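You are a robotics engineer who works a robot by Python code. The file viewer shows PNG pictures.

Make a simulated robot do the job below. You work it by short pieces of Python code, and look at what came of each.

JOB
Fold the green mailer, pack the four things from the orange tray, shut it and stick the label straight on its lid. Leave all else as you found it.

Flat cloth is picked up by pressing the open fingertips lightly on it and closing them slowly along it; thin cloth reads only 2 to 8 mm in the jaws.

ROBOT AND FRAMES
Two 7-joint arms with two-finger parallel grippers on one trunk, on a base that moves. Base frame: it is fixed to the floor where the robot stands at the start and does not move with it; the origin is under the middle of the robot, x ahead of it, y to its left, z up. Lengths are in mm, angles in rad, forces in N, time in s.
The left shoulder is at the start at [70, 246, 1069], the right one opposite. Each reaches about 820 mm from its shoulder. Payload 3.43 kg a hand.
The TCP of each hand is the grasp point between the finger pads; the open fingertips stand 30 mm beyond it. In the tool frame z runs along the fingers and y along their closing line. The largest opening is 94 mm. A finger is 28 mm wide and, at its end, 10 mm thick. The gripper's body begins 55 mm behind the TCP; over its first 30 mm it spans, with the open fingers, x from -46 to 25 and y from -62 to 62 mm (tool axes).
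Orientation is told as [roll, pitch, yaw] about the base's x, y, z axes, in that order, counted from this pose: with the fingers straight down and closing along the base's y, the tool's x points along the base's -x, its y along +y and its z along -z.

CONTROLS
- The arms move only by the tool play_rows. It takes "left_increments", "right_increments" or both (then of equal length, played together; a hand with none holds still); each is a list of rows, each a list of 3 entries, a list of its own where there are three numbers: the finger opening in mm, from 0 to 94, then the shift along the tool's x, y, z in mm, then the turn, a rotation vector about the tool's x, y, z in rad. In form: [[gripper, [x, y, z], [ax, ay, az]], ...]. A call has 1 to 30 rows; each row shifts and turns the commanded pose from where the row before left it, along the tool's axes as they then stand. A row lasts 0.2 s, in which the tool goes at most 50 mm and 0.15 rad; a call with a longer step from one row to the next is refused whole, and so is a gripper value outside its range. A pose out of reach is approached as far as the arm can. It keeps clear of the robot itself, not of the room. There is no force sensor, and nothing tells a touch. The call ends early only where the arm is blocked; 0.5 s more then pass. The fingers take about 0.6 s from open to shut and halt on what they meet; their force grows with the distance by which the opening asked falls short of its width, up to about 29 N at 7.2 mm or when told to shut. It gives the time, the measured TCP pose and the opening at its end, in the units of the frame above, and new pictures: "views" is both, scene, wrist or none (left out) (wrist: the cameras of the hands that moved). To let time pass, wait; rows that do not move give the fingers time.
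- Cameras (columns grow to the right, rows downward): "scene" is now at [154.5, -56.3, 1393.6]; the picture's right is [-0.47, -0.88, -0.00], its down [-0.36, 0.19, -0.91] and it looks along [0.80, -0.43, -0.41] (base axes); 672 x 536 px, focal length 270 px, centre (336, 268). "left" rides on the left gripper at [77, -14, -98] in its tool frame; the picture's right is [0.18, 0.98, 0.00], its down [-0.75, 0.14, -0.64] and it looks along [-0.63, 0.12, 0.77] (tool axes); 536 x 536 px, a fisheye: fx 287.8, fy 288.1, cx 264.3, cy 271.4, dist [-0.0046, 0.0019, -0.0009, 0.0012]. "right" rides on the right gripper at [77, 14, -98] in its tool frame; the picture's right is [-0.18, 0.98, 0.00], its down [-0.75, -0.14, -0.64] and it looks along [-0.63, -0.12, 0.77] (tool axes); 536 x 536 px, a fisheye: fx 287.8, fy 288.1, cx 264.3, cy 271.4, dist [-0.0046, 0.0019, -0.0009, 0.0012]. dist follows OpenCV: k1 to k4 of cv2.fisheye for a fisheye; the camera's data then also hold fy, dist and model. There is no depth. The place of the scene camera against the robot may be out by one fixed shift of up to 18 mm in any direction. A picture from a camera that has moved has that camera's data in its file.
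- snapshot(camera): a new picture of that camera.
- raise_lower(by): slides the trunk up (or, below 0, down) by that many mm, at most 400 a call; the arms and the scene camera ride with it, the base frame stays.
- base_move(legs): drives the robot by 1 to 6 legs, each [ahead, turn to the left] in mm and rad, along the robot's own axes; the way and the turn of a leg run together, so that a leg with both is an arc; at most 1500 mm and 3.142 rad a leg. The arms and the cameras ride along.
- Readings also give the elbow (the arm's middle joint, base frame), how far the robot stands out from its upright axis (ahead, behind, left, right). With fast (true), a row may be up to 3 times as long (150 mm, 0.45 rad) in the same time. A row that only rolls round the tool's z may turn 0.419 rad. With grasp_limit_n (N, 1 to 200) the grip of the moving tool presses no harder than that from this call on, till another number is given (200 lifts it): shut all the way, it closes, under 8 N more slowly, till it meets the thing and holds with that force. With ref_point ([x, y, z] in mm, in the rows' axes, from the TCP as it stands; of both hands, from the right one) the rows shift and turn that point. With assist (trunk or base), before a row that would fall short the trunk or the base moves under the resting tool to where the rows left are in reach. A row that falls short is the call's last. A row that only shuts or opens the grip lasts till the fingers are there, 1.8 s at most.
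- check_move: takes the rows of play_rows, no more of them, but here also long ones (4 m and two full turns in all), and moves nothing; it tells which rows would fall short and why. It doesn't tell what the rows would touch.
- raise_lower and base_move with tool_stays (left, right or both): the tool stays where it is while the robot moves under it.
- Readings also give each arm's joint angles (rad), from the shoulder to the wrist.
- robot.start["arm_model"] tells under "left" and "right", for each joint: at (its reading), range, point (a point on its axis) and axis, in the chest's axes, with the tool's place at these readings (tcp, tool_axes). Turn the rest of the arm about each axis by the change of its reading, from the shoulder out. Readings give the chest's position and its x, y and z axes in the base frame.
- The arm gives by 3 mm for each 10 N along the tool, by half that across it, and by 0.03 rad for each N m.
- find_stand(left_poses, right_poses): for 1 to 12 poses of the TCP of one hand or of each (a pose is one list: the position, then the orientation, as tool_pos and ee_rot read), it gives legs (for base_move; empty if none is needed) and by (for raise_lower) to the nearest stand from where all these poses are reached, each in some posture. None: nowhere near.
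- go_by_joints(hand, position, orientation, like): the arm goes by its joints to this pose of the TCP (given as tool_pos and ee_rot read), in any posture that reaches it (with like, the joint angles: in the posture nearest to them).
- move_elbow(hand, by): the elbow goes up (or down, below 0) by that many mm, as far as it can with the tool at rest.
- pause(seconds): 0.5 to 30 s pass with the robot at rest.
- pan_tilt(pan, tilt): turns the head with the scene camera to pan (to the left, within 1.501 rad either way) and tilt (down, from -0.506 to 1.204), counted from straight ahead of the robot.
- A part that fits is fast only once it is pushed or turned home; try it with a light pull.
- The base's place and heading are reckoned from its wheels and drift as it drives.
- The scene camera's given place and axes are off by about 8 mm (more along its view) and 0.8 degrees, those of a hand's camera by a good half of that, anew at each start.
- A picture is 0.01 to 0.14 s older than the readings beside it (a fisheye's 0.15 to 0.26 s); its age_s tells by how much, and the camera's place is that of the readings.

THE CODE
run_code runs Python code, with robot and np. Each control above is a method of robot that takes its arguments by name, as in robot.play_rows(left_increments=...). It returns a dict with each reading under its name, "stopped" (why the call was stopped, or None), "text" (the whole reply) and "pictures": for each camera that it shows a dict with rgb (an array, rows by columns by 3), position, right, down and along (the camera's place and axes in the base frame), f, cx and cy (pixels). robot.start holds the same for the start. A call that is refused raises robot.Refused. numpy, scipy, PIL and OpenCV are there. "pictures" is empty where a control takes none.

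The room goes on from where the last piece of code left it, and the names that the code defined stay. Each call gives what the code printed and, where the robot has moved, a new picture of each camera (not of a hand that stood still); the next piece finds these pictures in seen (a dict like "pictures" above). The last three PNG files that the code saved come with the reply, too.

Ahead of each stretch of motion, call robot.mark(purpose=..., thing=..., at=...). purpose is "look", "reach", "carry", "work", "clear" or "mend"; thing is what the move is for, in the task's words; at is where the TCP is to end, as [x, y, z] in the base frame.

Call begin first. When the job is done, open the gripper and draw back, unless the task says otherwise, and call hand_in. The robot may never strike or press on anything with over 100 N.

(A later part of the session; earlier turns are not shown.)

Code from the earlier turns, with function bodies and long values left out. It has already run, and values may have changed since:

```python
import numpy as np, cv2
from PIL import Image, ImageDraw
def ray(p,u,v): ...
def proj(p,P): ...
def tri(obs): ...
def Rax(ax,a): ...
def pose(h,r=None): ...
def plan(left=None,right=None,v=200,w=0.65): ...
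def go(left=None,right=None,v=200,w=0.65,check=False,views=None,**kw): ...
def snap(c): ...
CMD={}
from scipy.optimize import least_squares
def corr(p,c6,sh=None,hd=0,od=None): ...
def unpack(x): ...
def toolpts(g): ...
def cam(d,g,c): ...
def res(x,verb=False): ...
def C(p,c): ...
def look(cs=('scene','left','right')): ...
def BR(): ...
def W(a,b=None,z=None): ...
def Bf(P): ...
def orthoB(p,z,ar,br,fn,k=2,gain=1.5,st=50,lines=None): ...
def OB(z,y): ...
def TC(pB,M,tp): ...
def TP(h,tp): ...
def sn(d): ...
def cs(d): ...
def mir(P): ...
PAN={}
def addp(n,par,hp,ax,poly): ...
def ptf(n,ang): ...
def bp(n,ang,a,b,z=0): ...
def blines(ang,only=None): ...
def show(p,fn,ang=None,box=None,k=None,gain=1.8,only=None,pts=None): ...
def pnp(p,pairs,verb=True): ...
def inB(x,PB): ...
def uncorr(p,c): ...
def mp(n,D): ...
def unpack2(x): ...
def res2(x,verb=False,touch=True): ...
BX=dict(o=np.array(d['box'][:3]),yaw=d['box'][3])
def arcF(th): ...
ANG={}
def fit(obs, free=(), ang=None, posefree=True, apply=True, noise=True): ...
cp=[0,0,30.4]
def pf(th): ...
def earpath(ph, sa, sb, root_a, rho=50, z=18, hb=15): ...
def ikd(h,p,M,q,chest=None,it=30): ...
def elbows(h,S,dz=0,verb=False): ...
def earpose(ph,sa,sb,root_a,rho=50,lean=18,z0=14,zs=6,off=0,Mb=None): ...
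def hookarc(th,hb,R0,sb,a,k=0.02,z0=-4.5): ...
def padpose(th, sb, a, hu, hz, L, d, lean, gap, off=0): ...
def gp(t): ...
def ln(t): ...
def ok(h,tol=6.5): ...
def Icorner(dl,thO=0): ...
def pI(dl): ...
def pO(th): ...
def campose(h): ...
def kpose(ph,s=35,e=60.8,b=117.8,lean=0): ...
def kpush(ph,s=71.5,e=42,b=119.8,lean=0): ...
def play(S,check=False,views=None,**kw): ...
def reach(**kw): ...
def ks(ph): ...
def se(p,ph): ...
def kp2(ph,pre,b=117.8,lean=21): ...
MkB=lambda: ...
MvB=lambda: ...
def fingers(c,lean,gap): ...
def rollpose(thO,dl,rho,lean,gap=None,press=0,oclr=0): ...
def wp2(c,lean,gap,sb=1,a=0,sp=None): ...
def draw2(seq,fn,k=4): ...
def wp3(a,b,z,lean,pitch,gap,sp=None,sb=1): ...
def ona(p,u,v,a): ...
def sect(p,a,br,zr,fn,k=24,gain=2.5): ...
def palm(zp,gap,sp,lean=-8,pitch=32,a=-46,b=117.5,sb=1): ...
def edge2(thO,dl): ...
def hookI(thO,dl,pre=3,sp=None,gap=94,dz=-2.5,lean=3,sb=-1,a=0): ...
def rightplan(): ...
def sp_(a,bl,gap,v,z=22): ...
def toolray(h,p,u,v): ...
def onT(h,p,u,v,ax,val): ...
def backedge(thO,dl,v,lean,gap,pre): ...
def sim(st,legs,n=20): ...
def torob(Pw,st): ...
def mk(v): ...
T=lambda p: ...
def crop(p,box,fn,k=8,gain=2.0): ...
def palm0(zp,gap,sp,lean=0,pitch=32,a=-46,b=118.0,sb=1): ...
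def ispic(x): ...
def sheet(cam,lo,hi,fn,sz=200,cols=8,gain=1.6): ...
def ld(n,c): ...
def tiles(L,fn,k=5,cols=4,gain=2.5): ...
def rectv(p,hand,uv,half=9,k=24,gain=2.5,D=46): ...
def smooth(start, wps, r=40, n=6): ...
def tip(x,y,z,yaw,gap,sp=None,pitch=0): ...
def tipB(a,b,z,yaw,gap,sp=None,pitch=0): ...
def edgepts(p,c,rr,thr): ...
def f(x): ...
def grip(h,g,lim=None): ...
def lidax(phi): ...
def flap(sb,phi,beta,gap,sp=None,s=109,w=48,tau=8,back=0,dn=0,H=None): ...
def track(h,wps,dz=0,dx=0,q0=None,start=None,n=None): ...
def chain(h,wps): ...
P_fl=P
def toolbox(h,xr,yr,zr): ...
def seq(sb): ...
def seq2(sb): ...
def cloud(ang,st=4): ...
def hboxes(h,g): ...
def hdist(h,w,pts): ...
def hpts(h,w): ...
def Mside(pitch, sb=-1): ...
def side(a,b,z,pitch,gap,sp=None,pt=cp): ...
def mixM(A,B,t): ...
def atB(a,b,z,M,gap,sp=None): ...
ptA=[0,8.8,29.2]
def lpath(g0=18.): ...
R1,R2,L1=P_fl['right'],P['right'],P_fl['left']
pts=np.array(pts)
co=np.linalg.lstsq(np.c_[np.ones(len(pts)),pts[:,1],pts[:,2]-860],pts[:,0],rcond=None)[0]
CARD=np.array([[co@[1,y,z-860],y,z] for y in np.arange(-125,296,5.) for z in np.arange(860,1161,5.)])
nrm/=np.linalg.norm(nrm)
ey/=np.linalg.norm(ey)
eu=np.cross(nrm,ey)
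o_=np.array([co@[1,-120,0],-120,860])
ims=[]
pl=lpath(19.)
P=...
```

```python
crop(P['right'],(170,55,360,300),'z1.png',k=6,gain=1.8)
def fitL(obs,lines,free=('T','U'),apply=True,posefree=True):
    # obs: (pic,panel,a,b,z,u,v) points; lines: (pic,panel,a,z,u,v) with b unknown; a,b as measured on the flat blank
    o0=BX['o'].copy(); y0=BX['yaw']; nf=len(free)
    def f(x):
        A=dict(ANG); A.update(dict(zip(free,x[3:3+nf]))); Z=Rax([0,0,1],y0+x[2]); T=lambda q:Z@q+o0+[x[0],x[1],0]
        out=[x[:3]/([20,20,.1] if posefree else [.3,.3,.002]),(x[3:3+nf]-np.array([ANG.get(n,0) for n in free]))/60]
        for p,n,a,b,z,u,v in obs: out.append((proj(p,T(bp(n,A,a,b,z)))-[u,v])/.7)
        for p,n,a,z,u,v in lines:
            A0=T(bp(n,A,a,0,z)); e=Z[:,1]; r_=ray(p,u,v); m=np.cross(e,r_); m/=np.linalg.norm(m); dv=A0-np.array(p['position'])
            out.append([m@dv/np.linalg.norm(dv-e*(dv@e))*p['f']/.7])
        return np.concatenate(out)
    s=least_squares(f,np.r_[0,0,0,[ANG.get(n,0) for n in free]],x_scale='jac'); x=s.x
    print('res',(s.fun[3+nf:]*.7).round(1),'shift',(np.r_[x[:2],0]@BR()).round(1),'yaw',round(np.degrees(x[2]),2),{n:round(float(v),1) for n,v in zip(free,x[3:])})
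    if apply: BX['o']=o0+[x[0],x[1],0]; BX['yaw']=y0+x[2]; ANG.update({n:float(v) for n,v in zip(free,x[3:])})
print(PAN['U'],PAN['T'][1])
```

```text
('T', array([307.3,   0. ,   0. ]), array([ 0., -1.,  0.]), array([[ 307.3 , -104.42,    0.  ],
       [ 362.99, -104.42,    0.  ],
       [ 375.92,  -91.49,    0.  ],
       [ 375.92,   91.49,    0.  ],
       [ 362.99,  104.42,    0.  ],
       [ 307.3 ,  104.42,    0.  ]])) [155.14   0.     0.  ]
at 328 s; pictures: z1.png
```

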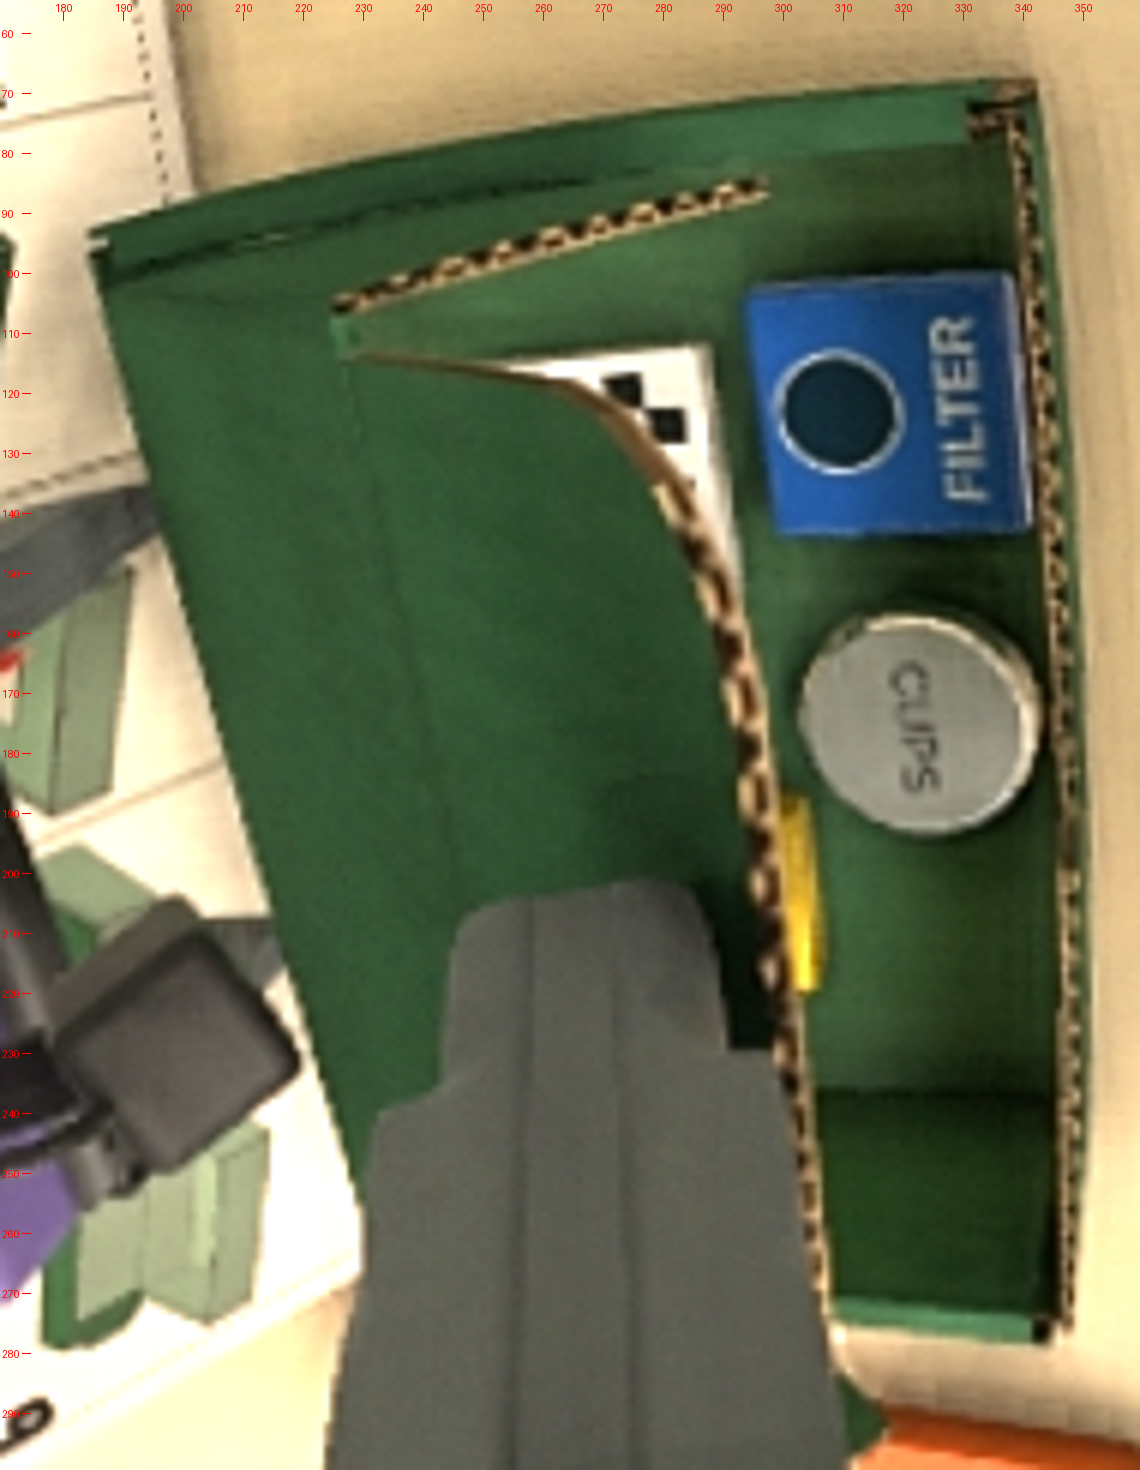

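```python
R_=P['right']; ANG['U']=5; ANG['F']=89; ANG['TR']=89
BX['o'][2]=861.4   # from here on the model's panels are taken as the board's mid-planes
fitL([(R_,'OR',-78,-198.6,-1.3,338.5,68.5),(R_,'OL',-78,198.6,-1.3,344.5,278.5),(R_,'TR',276.5,-177.5,0,297.5,85.7),(P['left'],'K',155.1,-118.3,-1.3,63,189.3)],
     [(R_,'U',375.9,0,295,180),(R_,'U',375.9,0,298.5,215),(R_,'U',375.9,0,304.3,255),(R_,'T',307.3,-1.3,230,130),(R_,'T',307.3,-1.3,243,190),
      (R_,'K',155.1,-1.3,193.5,130),(R_,'K',155.1,-1.3,208.5,190),(R_,'K',155.1,-1.3,220.5,230),(R_,'F',-153.5,0,340.5,100),(R_,'F',-153.5,0,345,150),(R_,'F',-153.5,0,347.7,240),
      (P['left'],'K',155.1,-1.3,250,211.3),(P['left'],'K',155.1,-1.3,430,250)],free=('K','T','U','F','TR'))
print(BX,ANG['K']+ANG['T'])
H0=bp('K',ANG,155.14,0,0); print('H',H0,'Uhinge',bp('T',ANG,307.3,0,0),'tip',bp('U',ANG,375.9,0,0),'Ftop',bp('F',ANG,-153.5,0,0))
cA=[0,6,26.4]; cB=[0,-6,26.4]
q=TP('right',cA); Rn,t=ptf('U',ANG); print('cA',q,'in U',Rn.T@(q-t)-[307.3,0,0]); print('left near edge',TP('left',[13.5,50,10]),TP('left',[13.5,-50,10]))
```

```text
res [-1.1  1.   1.6  1.   0.6 -0.1 -1.   0.5 -0.1  0.9 -0.8 -0.4  0.1  0.9  2.5  2.2  0.6 -0.1 -0.6 -1.3 -0.6] shift [-6.6  2.2  0. ] yaw -0.53 {'K': 87.9, 'T': 45.2, 'U': 4.0, 'F': 89.4, 'TR': 88.0}
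{'o': array([611.18, 116.6 , 861.4 ]), 'yaw': np.float64(0.006940502277389076)} 133.01280297511235
H [80.48  0.   77.51] Uhinge [-23.32   0.   188.77] tip [-73.51   0.   235.54] Ftop [-78.39   0.    75.92]
cA [-63.81 -52.05 234.23] in U [ 60.61 -52.05  -5.66]
left near edge [90.17 35.75 77.96] [ 90.87 -64.24  78.26]
at 328 s; pictures: none, as the robot has not moved
```

```python
TK={'H':np.array([80.8,0,77.5]),'u0':60.6,'rho0':None}
def tuckpose(phi,gam,pitch=20,b=-52,sp=None,r=4.,extra=0):
    d,n=lidax(phi); e=d*cs(gam)+n*sn(gam); m=n*cs(gam)-d*sn(gam)      # e: along the tuck, m: its inward normal
    rho=(270-phi+gam)-(270+pitch)
    if TK['rho0'] is None: TK['rho0']=rho
    u=TK['u0']-r*np.radians(rho-TK['rho0'])-(12 if rho>0 else 0)
    c=TK['H']+d*152.2+e*u-m*(5.5-extra); return side(c[0],b,c[2],pitch,0,sp,pt=(cB if rho>0 else cA)),u
w,u=tuckpose(47,4); print(w[0]-CMD['right'][0], w[0]-pose('right')[0])
kn=np.array([(47,4),(40,10),(35.5,22),(33,40),(31.5,70),(30.3,95),(29,108)])
def tuckseq(kn,n=4,**k):
    out=[]
    for A,B in zip(kn[:-1],kn[1:]):
        for t in np.arange(1,n+1)/n: out.append(tuckpose(*(np.array(A)+(np.array(B)-np.array(A))*t),**k)[0])
    return out
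for k_ in kn:
    w,u=tuckpose(*k_); A=dict(ANG,T=180-ANG['K']-k_[0],U=k_[1]); Cc=cloud(A,6)
    print(k_,Bf(w[0]+w[1]@cp).round(1),round(u,1),'tip',bp('U',A,375.9,0,0).round(0),hdist('right',w,Cc),hdist('right',w,hpts('left',CMD['left'])))
pr=tuckseq(kn[:5]); pL,ML,gL=CMD['left']; pl=[(pL+BR()@[-7,0,0],ML,gL,20),(pL+BR()@[-7.2,0,0],ML,gL,0.15)]
print(reach(left=pl,right=tuckseq(kn),v=70))
```

```text
[0.67 0.86 2.77] [ 0.18  0.14 -0.08]
[47.  4.] [-56.6 -52.  232.5] 60.6 tip [-73.   0. 236.] (0.0, 0) (46.6, 2)
[40. 10.] [-77.7 -52.  208.2] 59.7 tip [-95.   0. 210.] (0.0, 0) (63.5, 2)
[35.5 22. ] [-91.7 -52.  183.2] 58.5 tip [-110.    0.  182.] (0.0, 0) (78.3, 2)
[33. 40.] [-97.2 -52.  157.2] 57.1 tip [-115.    0.  152.] (0.0, 0) (76.1, 4)
[31.5 70. ] [-90.2 -52.  128.8] 42.9 tip [-103.    0.  114.] (0.0, 2) (57.8, 4)
[30.3 95. ] [-77.4 -52.  113.7] 41.1 tip [-80.   0.  92.] (0.0, 2) (43.2, 4)
[ 29. 108.] [-69.6 -52.  107.2] 40.1 tip [-66.   0.  84.] (0.0, 2) (35.7, 4)
check 12 rows: every row is in reach
True
at 328 s; pictures: scene
```

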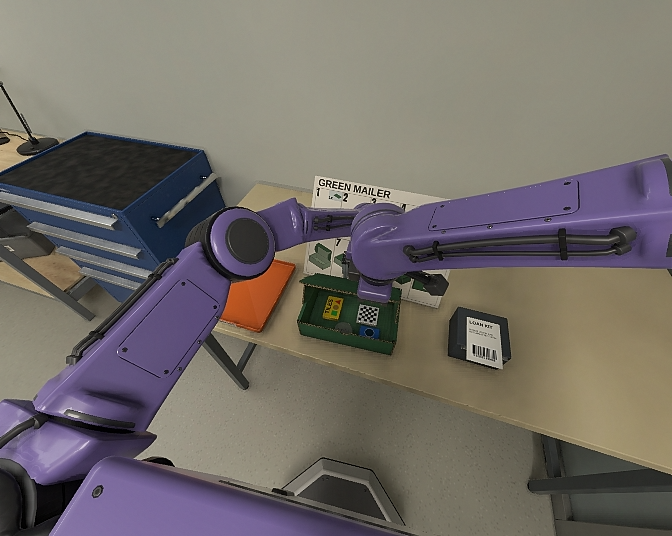

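```python
robot.mark(purpose="work",thing="tuck flap of the lid",at=[float(x) for x in pr[-1][0]])
go(left=pl,right=pr,v=60)
P=look()
ANG.update(T=180-ANG['K']-31.5,U=70)
show(P['right'],'s_right.png',ang=ANG,box=(90,20,420,330),k=4,only=['F','K','OR','OL','T','U'],gain=1.8)
print(TP('left',cp),TP('right',cB))
```

```text
t 330.3 stopped None base [95.7, 38.7, 0.043] chest z 1252.5
  left [707.3 105.1 949.9] [-0.003, -0.031, 0.014] gap 90.2 err [-1.   4.1 -1.2] [-0.  0. -0.] elb [441.3, 261.4, 1286.4] q [1.772, -0.077, 0.654, 0.911, -0.431, -1.199, 0.962]
  right [ 510.1   64.7 1020. ] [-0.346, -0.001, 1.578] gap 0.0 err [-0.8  0.8  1.2] [0. 0. 0.] elb [394.4, -164.0, 1439.5] q [2.337, -0.023, 0.824, 2.021, -1.197, -0.866, 0.501]
[ 96.98 -12.25  58.11] [-86.84 -51.17 135.8 ]
at 330 s; pictures: scene, right, left, s_right.png
```

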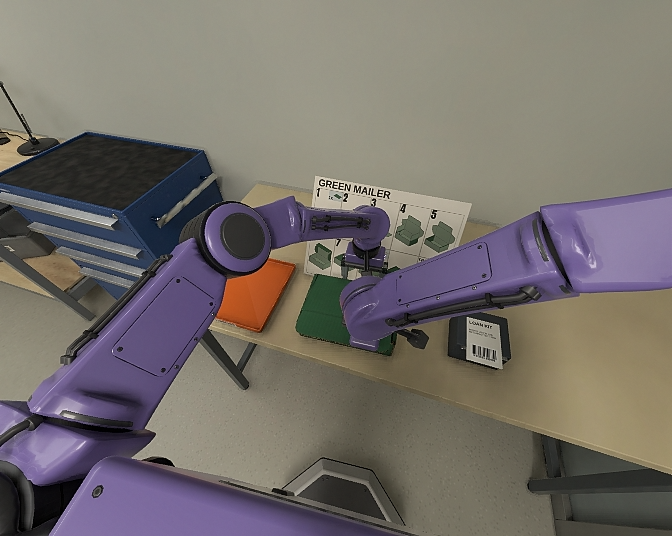

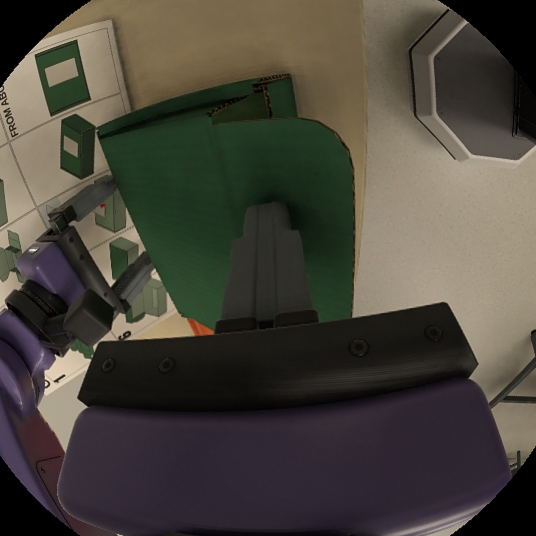

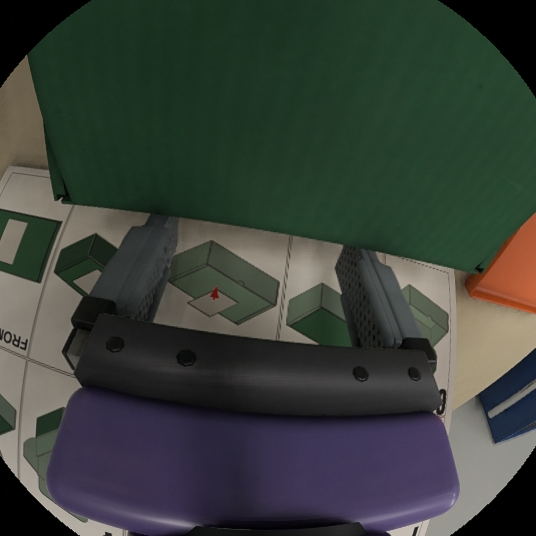

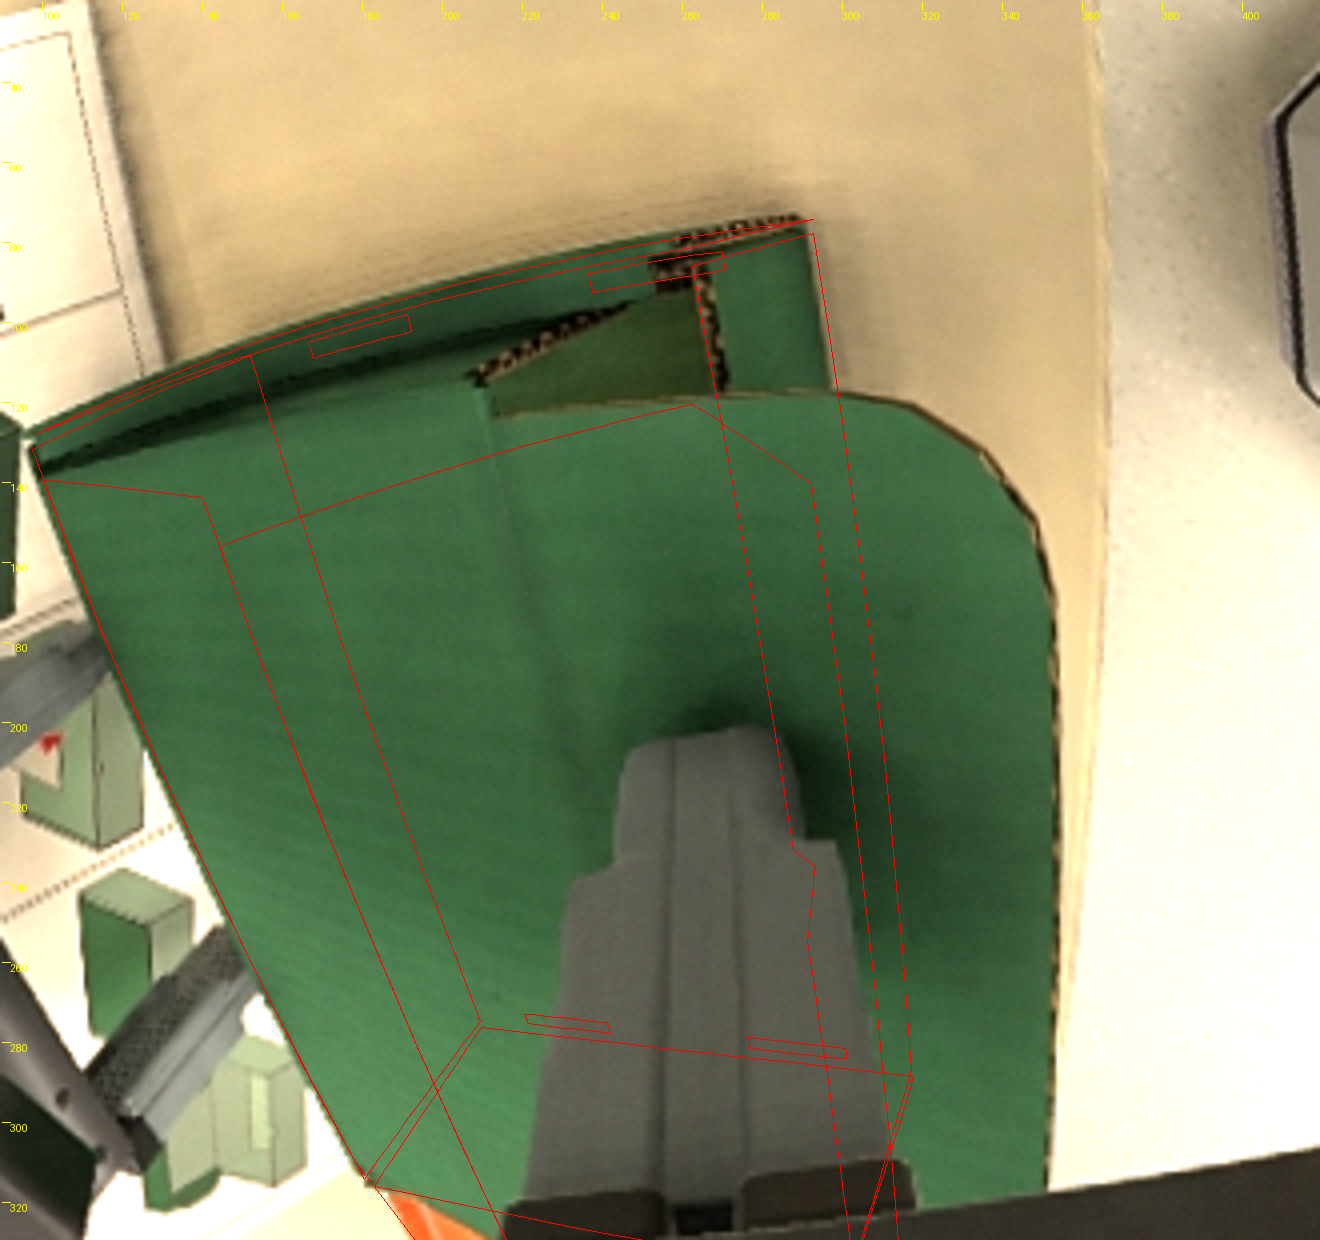

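```python
R_=P['right']; P_sl=P; ANG.update(T=72,U=15)
fitL([(R_,'OR',-78,-198.6,-1.3,259,80),(R_,'B',-77.6,-121.3,-1.3,289.5,73.5),(P['left'],'K',155.1,-118.3,-1.3,63,203.5),(R_,'T',307.3,-110.4,-1.3,211.5,114.5)],
     [(R_,'U',375.9,0,353.7,220),(R_,'U',375.9,0,353,280),(R_,'U',375.9,0,353,180),(R_,'T',307.3,-1.3,213.5,130),(R_,'T',307.3,-1.3,226.5,190),
      (R_,'K',155.1,-1.3,113,175),(R_,'K',155.1,-1.3,145,250),(R_,'F',-153.5,0,267.5,100),(R_,'F',-153.5,0,270,115)],free=('K','T','U','F'))
print(BX,'phi',180-ANG['K']-ANG['T'])
H0=bp('K',ANG,155.14,0,0); print('H',H0,'Uhinge',bp('T',ANG,307.3,0,0),'tip',bp('U',ANG,375.9,0,0),'Ftop',bp('F',ANG,-153.5,0,0))
Rn,t=ptf('U',ANG)
for c_ in(cA,cB): q=TP('right',c_); print(q,'in U',Rn.T@(q-t)-[307.3,0,0])
show(P['right'],'s_right.png',ang=ANG,box=(90,20,420,330),k=4,only=['F','K','OR','OL','T','U','TR'],gain=1.8)
```

```text
res [-1.2 -0.3  1.6  0.8 -1.3  1.1 -1.7  1.2  0.2 -0.3  0.2 -0.1  2.3  0.3  1.6 -0.1  0.1] shift [ 1.6 -0.6  0. ] yaw -0.15 {'K': 89.0, 'T': 74.6, 'U': 6.0, 'F': 87.4}
{'o': array([612.78, 116.04, 861.4 ]), 'yaw': np.float64(0.004353284721534408)} phi 16.33795202100623
H [78.87  0.   77.56] Uhinge [-67.14   0.   120.36] tip [-134.63    0.    132.7 ] Ftop [-81.05   0.    75.85]
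[-99.6  -50.86 131.73] in U [ 33.97 -50.86  -5.35]
[-88.31 -50.83 135.8 ] in U [ 23.6  -50.83 -11.38]
at 330 s; pictures: s_right.png
```

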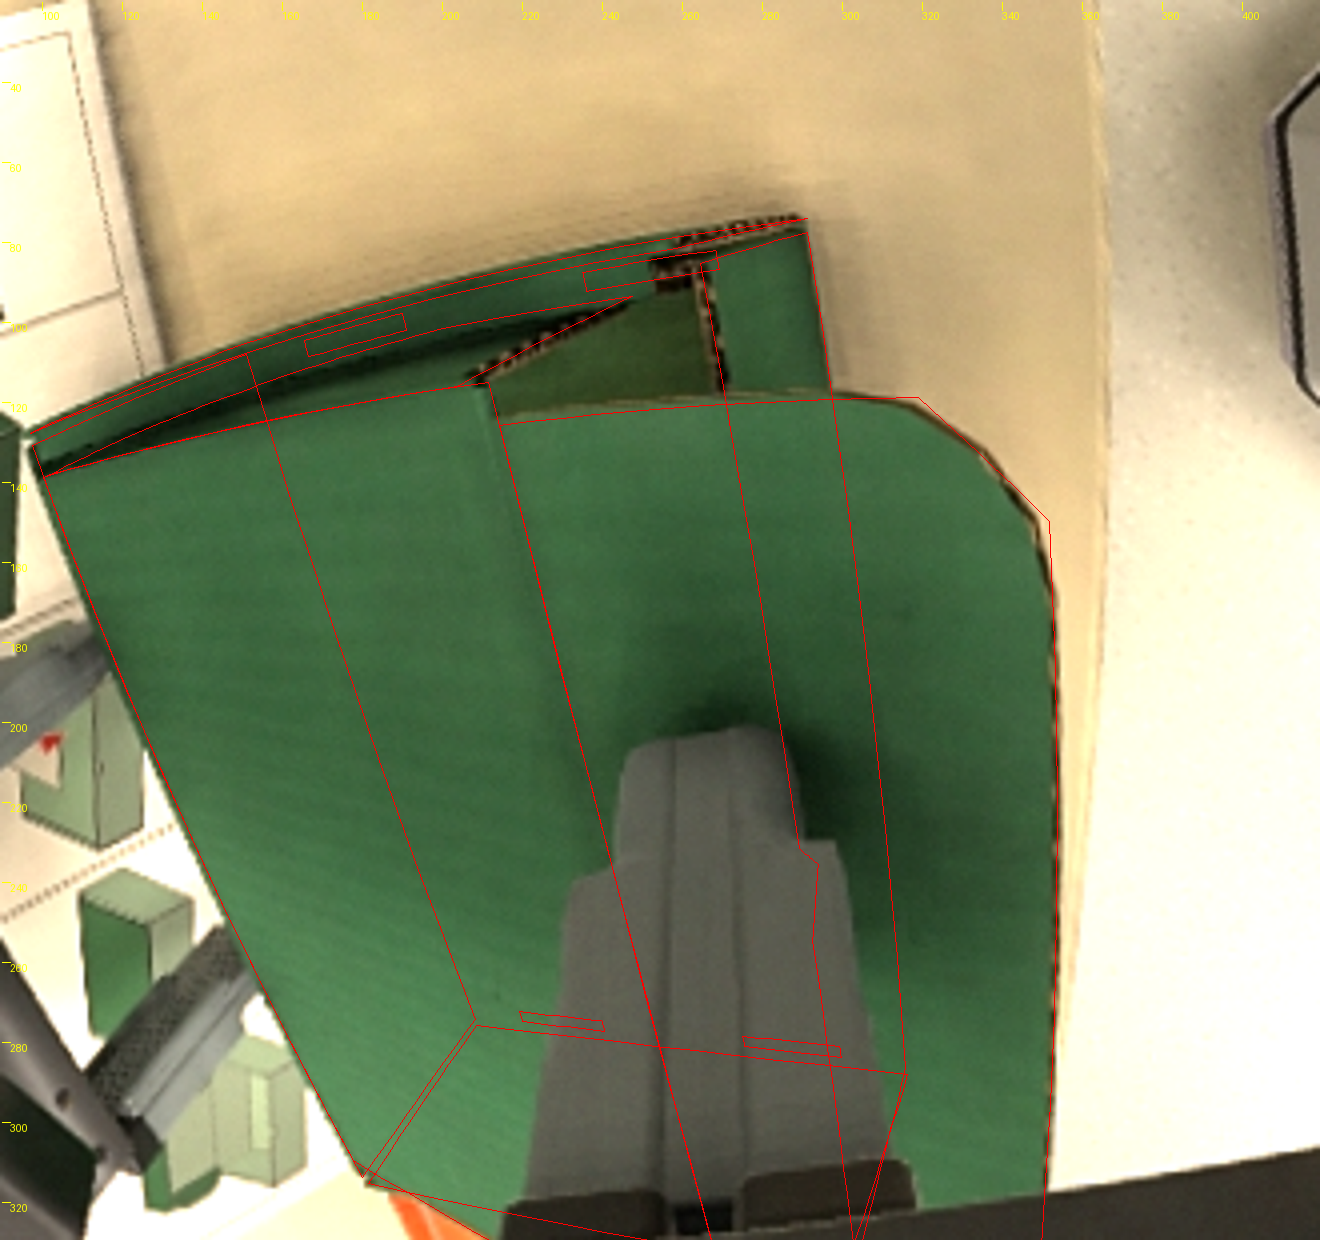

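```python
TK['H']=np.array([79.0,0,77.5])
def tp(phi,gam,pitch,u,corner='A',b=-51.5,sp=None,extra=0):
    d,n=lidax(phi); e=d*cs(gam)+n*sn(gam); m=n*cs(gam)-d*sn(gam)
    c=TK['H']+d*152.2+e*u-m*(5.4-extra); return side(c[0],b,c[2],pitch,0,sp,pt=(cA if corner=='A' else cB))
def tseq(kn,n=4,**k):
    kn=np.array(kn,float); out=[]
    for A,B in zip(kn[:-1],kn[1:]):
        for t in np.arange(1,n+1)/n:
            v=A+(B-A)*t; out.append(tp(*v[:4],extra=v[4],**k))
    return out
print(tp(16.3,6,20,34)[0]-CMD['right'][0])
knA=[(16.3,6,20,34,1),(9,6,20,33.6,1),(3,9,21,33.3,1),(1.6,22,27,33,2),(1.6,45,47,33,3),(1.8,68,67,33,3.5)]
pr=tseq(knA)
for w in plan(right=pr,v=60,w=0.5)['right']: print(Bf(w[0]+w[1]@cp).round(0),np.round(hpts('right',w)[:,2].min()-860),hdist('right',w,hpts('left',CMD['left'])))
print(reach(right=pr,v=60,w=0.5))
_=track('right',[pr[3],pr[11],pr[15],pr[-1]])
```

```text
[-0.85  0.19  1.1 ]
[-94. -52. 123.] 121.0 (52.0, 4)
[-97. -51. 112.] 110.0 (53.8, 4)
[-98. -51. 100.] 98.0 (56.5, 4)
[-99. -51.  88.] 86.0 (58.8, 4)
[-99. -51.  77.] 75.0 (65.5, 4)
[-97. -52.  71.] 67.0 (74.2, 4)
[-96. -52.  68.] 63.0 (83.1, 4)
[-94. -51.  65.] 60.0 (91.7, 4)
[-92. -51.  62.] 56.0 (100.0, 4)
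[-89. -51.  60.] 54.0 (108.1, 4)
[-87. -51.  59.] 52.0 (115.9, 4)
[-84. -51.  57.] 40.0 (123.3, 4)
[-82. -51.  57.] 35.0 (126.5, 2)
check 13 rows: every row is in reach
True
r [505.  64. 996.] e 0.0 q [ 2.3  -0.08  0.79  2.02 -1.28 -0.82  0.58] margin 0.33 2 elb [ 401. -152. 1428.] wr [ 440.   64. 1174.]
r [501.  64. 961.] e 0.0 q [ 2.25 -0.19  0.74  2.04 -1.58 -0.84  0.92] margin 0.21 2 elb [ 405. -121. 1411.] wr [ 415.   64. 1130.]
r [499.  64. 945.] e 0.0 q [ 2.18 -0.4   0.7   2.07 -1.83 -1.22  1.52] margin 0.0 2 elb [ 395.  -65. 1383.] wr [ 360.   63. 1074.]
r [503.  64. 930.] e 0.0 q [ 1.84 -0.4   0.63  1.97 -1.84 -1.9   1.84] margin 0.0 2 elb [ 426.  -65. 1299.] wr [ 328.   63. 1004.]
at 330 s; pictures: scene
```

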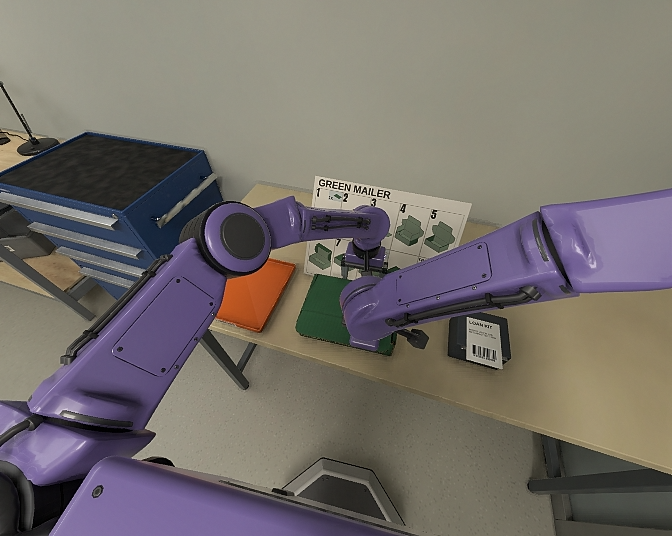

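```python
pr=tseq(knA[:5])
robot.mark(purpose="work",thing="tuck flap of the lid",at=[float(x) for x in pr[-1][0]])
go(right=pr,v=60,w=0.5)
P=look()
ANG.update(T=180-ANG['K']-2.5,U=42)
show(P['right'],'s_right.png',ang=ANG,box=(60,20,420,340),k=4,only=['F','K','OR','OL','T','U'],gain=1.8)
print(TP('left',cp),TP('right',cA))
```

```text
t 332.9 stopped None base [95.7, 38.7, 0.043] chest z 1254.8
  left [705.4 103.6 949.3] [-0.003, -0.033, 0.013] gap 90.1 err [-2.9  2.6 -1.8] [-0.  0. -0.] elb [441.3, 261.4, 1286.4] q [1.77, -0.077, 0.654, 0.908, -0.431, -1.197, 0.96]
  right [497.3  65.4 951.7] [-0.83, -0.006, 1.573] gap 0.0 err [-1.7  1.4  7.1] [ 0.01 -0.01 -0.  ] elb [419.0, -94.4, 1370.3] q [2.087, -0.283, 0.742, 2.08, -1.841, -1.358, 1.482]
[ 93.56 -12.93  57.52] [-100.27  -50.04   68.06]
at 333 s; pictures: scene, right, s_right.png
```

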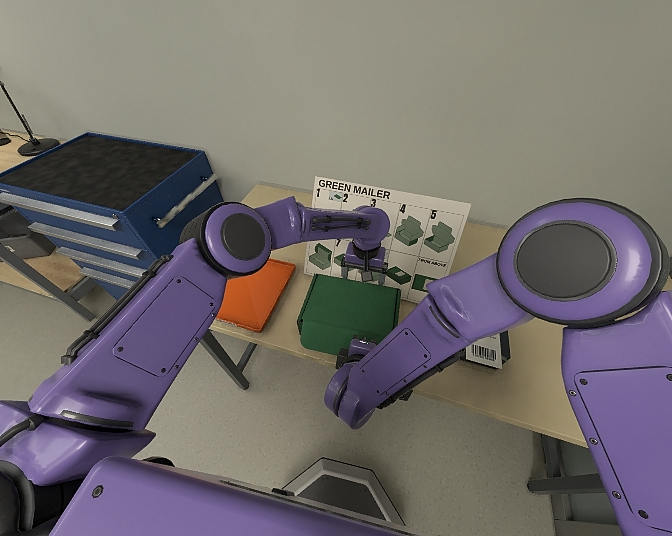

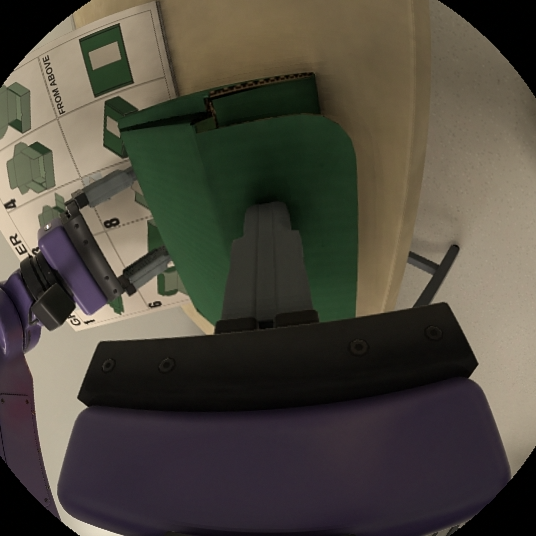

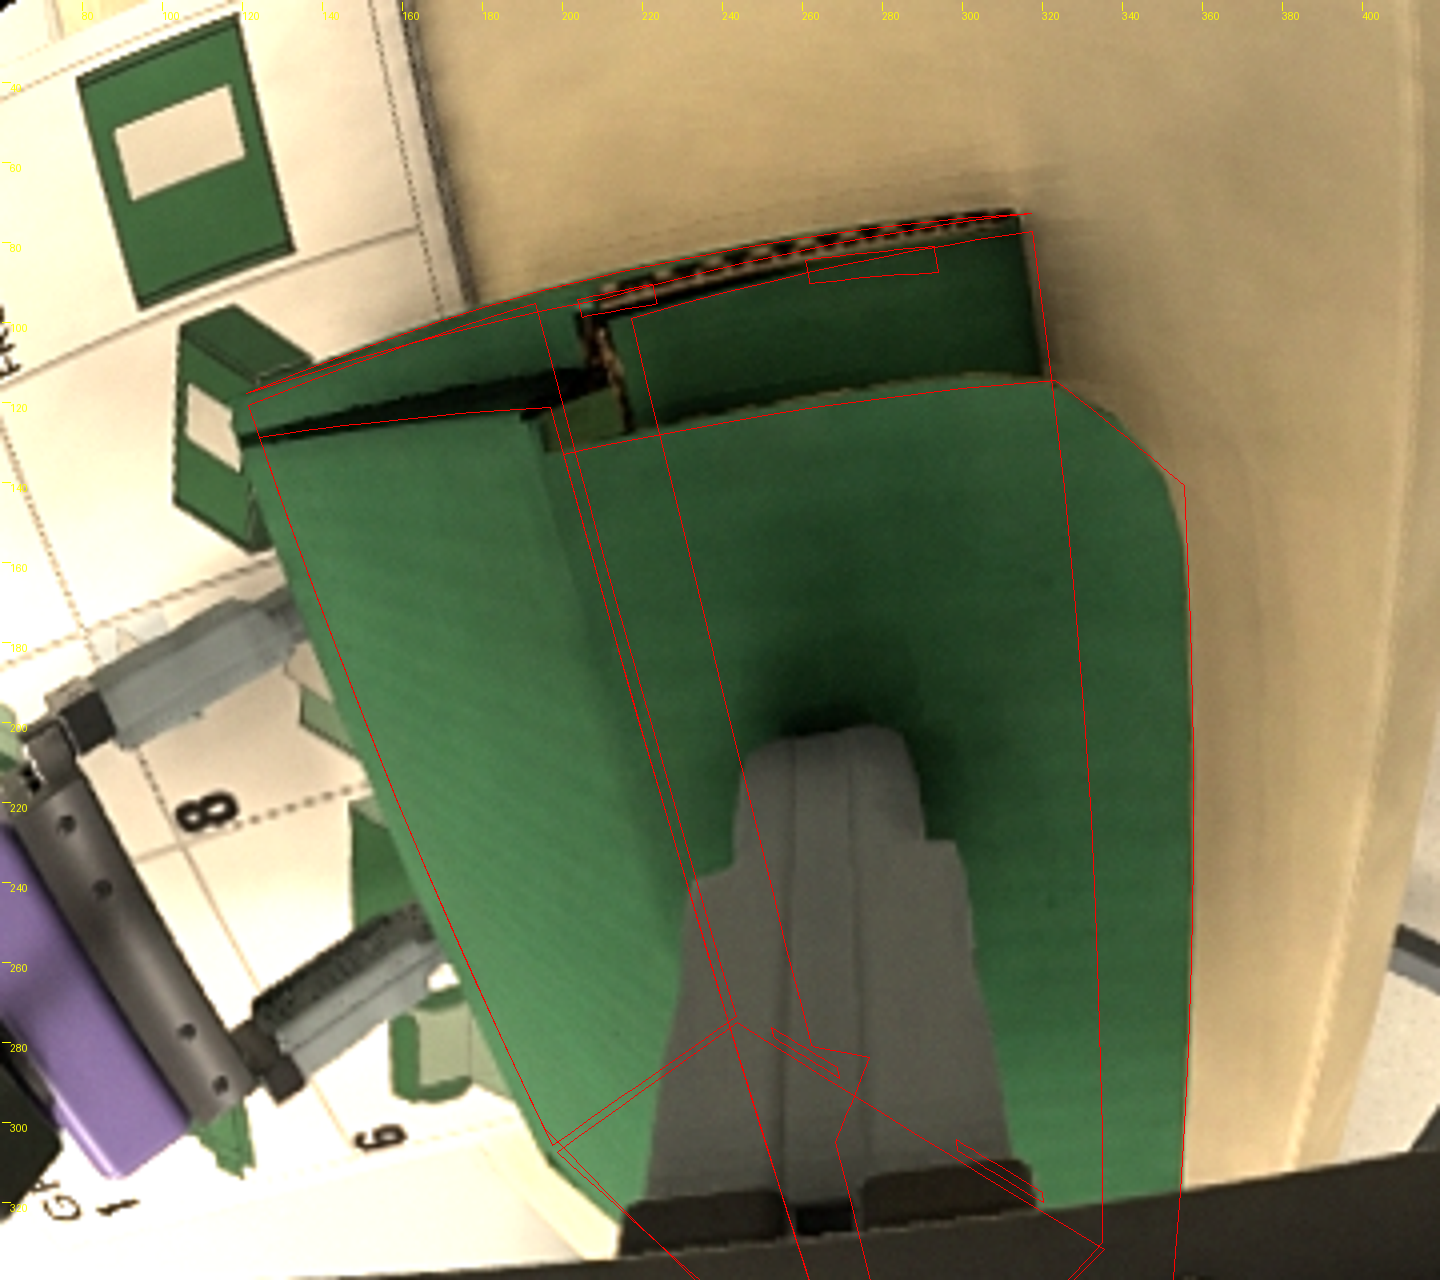

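```python
R_=P['right']
fitL([(R_,'OR',-78,-198.6,-1.3,209,90.5),(R_,'B',-77.6,-121.3,-1.3,313.5,72),(R_,'T',307.3,-110.4,0,195,122.5),(R_,'T',155.1,-110.4,-1.3,120.5,131)],
     [(R_,'U',375.9,-1.3,357,220),(R_,'U',375.9,-1.3,356,280),(R_,'U',375.9,-1.3,356.7,180),
      (R_,'K',155.1,-1.3,137,180),(R_,'K',155.1,-1.3,166,250),(R_,'F',-153.5,0,211.5,108),(R_,'F',-153.5,0,216,125),(P['left'],'K',155.1,-1.3,*[250,226])][:-1],free=('K','T','U','F'),apply=True)
print(BX,'phi',180-ANG['K']-ANG['T'])
H0=bp('K',ANG,155.14,0,0); print('H',H0,'Uhinge',bp('T',ANG,307.3,0,0),'tip',bp('U',ANG,375.9,0,0),'Ftop',bp('F',ANG,-153.5,0,0))
Rn,t=ptf('U',ANG)
for c_ in(cA,cB): q=TP('right',c_); print(q,'in U',Rn.T@(q-t)-[307.3,0,0])
show(P['left'],'s_left.png',ang=ANG,box=(0,0,536,350),k=2,only=['K','OL','OR','T'],gain=1.8)
show(P['scene'],'s_scene.png',ang=ANG,box=(280,250,420,380),k=8,gain=1.6,only=['B','F','K','OR','OL','T','U'])
```

```text
res [-2.4  1.3  2.1  0.7  0.8 -1.6  2.2 -1.  -0.5 -0.3 -1.1  4.8  5.4  0.1 -0.1] shift [1.4 0.2 0. ] yaw 0.27 {'K': 88.9, 'T': 88.8, 'U': 35.9, 'F': 90.8}
{'o': array([614.15, 116.27, 861.4 ]), 'yaw': np.float64(0.009131951677377244)} phi 2.3073565005776686
H [79.1   0.   77.55] Uhinge [-72.93   0.    83.68] tip [-130.11    0.     45.77] Ftop [-76.5    0.    75.92]
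[-101.87  -49.78   68.06] in U [ 32.76 -49.78  -2.97]
[-93.78 -49.89  76.91] in U [ 21.11 -49.89  -5.88]
at 333 s; pictures: s_left.png, s_scene.png
```

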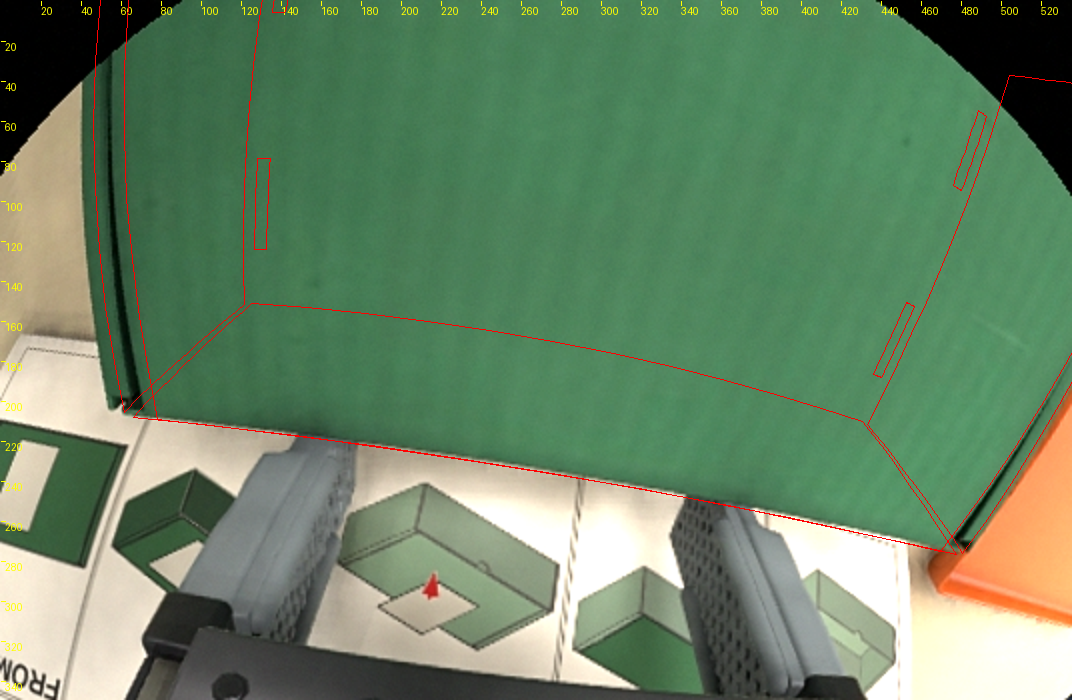

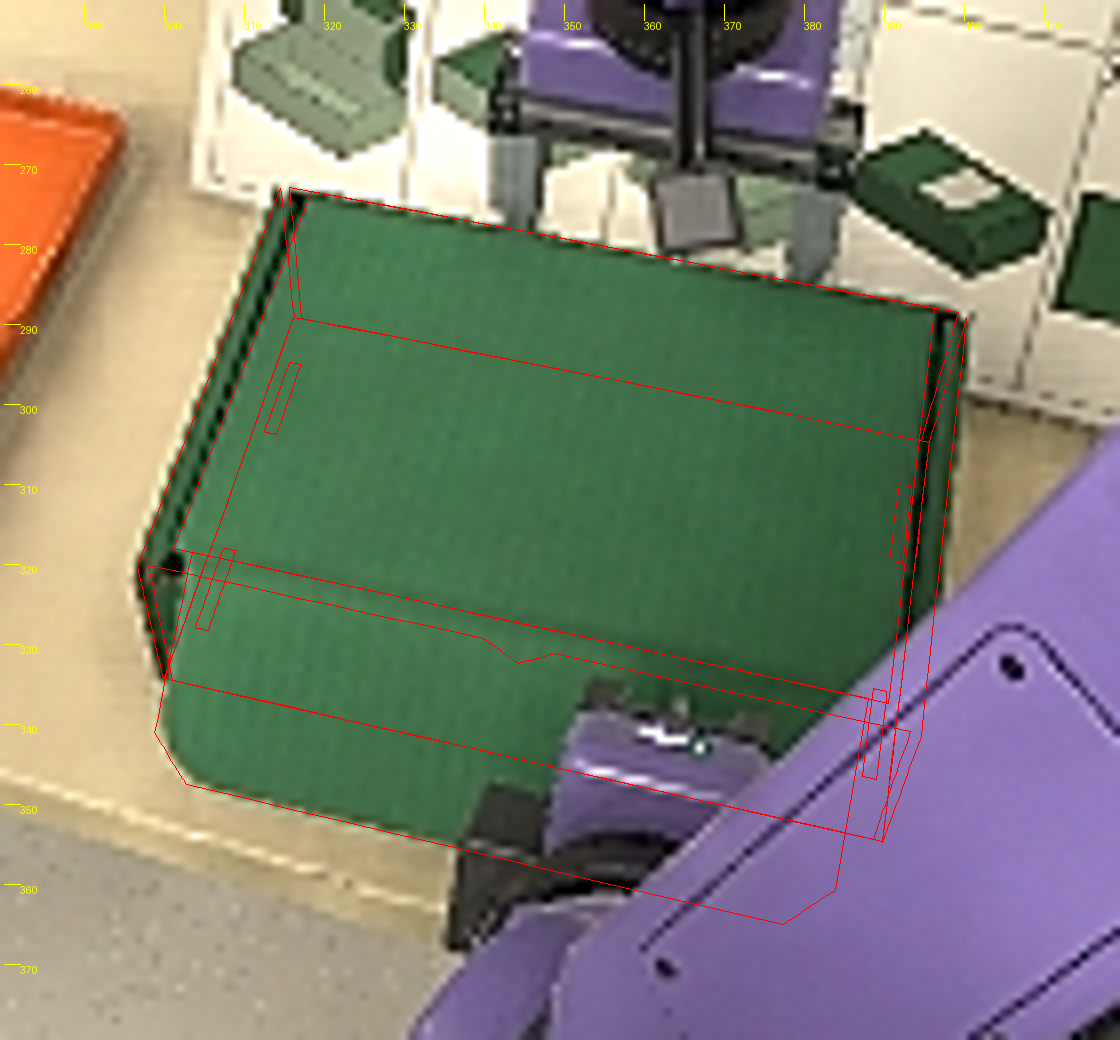

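```python
print(tp(1.6,45,47,33,extra=3)[0]-CMD['right'][0])
pr=tseq([(1.6,45,47,33,2.5),(3.2,52,53,33,2),(4.7,62,61,33,2.5),(5.7,73,68,33,3)])
if reach(right=pr,v=50,w=0.4):
    robot.mark(purpose="work",thing="tuck flap of the lid",at=[float(x) for x in pr[-1][0]])
    go(right=pr,v=50,w=0.4)
    P=look()
    ANG.update(T=180-ANG['K']-5,U=68)
    show(P['right'],'s_right.png',ang=ANG,box=(60,20,420,340),k=4,only=['F','K','OR','OL','T','U'],gain=1.8)
    show(P['left'],'s_left.png',ang=ANG,box=(0,0,536,350),k=2,only=['K','OL','OR','T'],gain=1.8)
    print(TP('left',cp),TP('right',cA))
```

```text
[ 1.61 -0.31  0.  ]
check 6 rows: every row is in reach
t 334.5 stopped None base [95.8, 38.7, 0.043] chest z 1254.2
  left [710.8 106.2 950.6] [-0.002, -0.04, 0.019] gap 90.1 err [ 2.5  5.2 -0.5] [-0.   -0.01  0.  ] elb [441.3, 261.4, 1286.4] q [1.766, -0.077, 0.653, 0.897, -0.433, -1.196, 0.962]
  right [499.6  65.4 940.6] [-1.169, -0.005, 1.586] gap 0.0 err [-5.4  1.6  0.6] [0.01 0.02 0.01] elb [448.1, -102.7, 1282.7] q [1.747, -0.25, 0.7, 2.0, -1.899, -2.042, 1.787]
[ 97.77 -11.    58.82] [-93.06 -49.61  63.35]
at 334 s; pictures: scene, right, left, s_right.png, s_left.png
```

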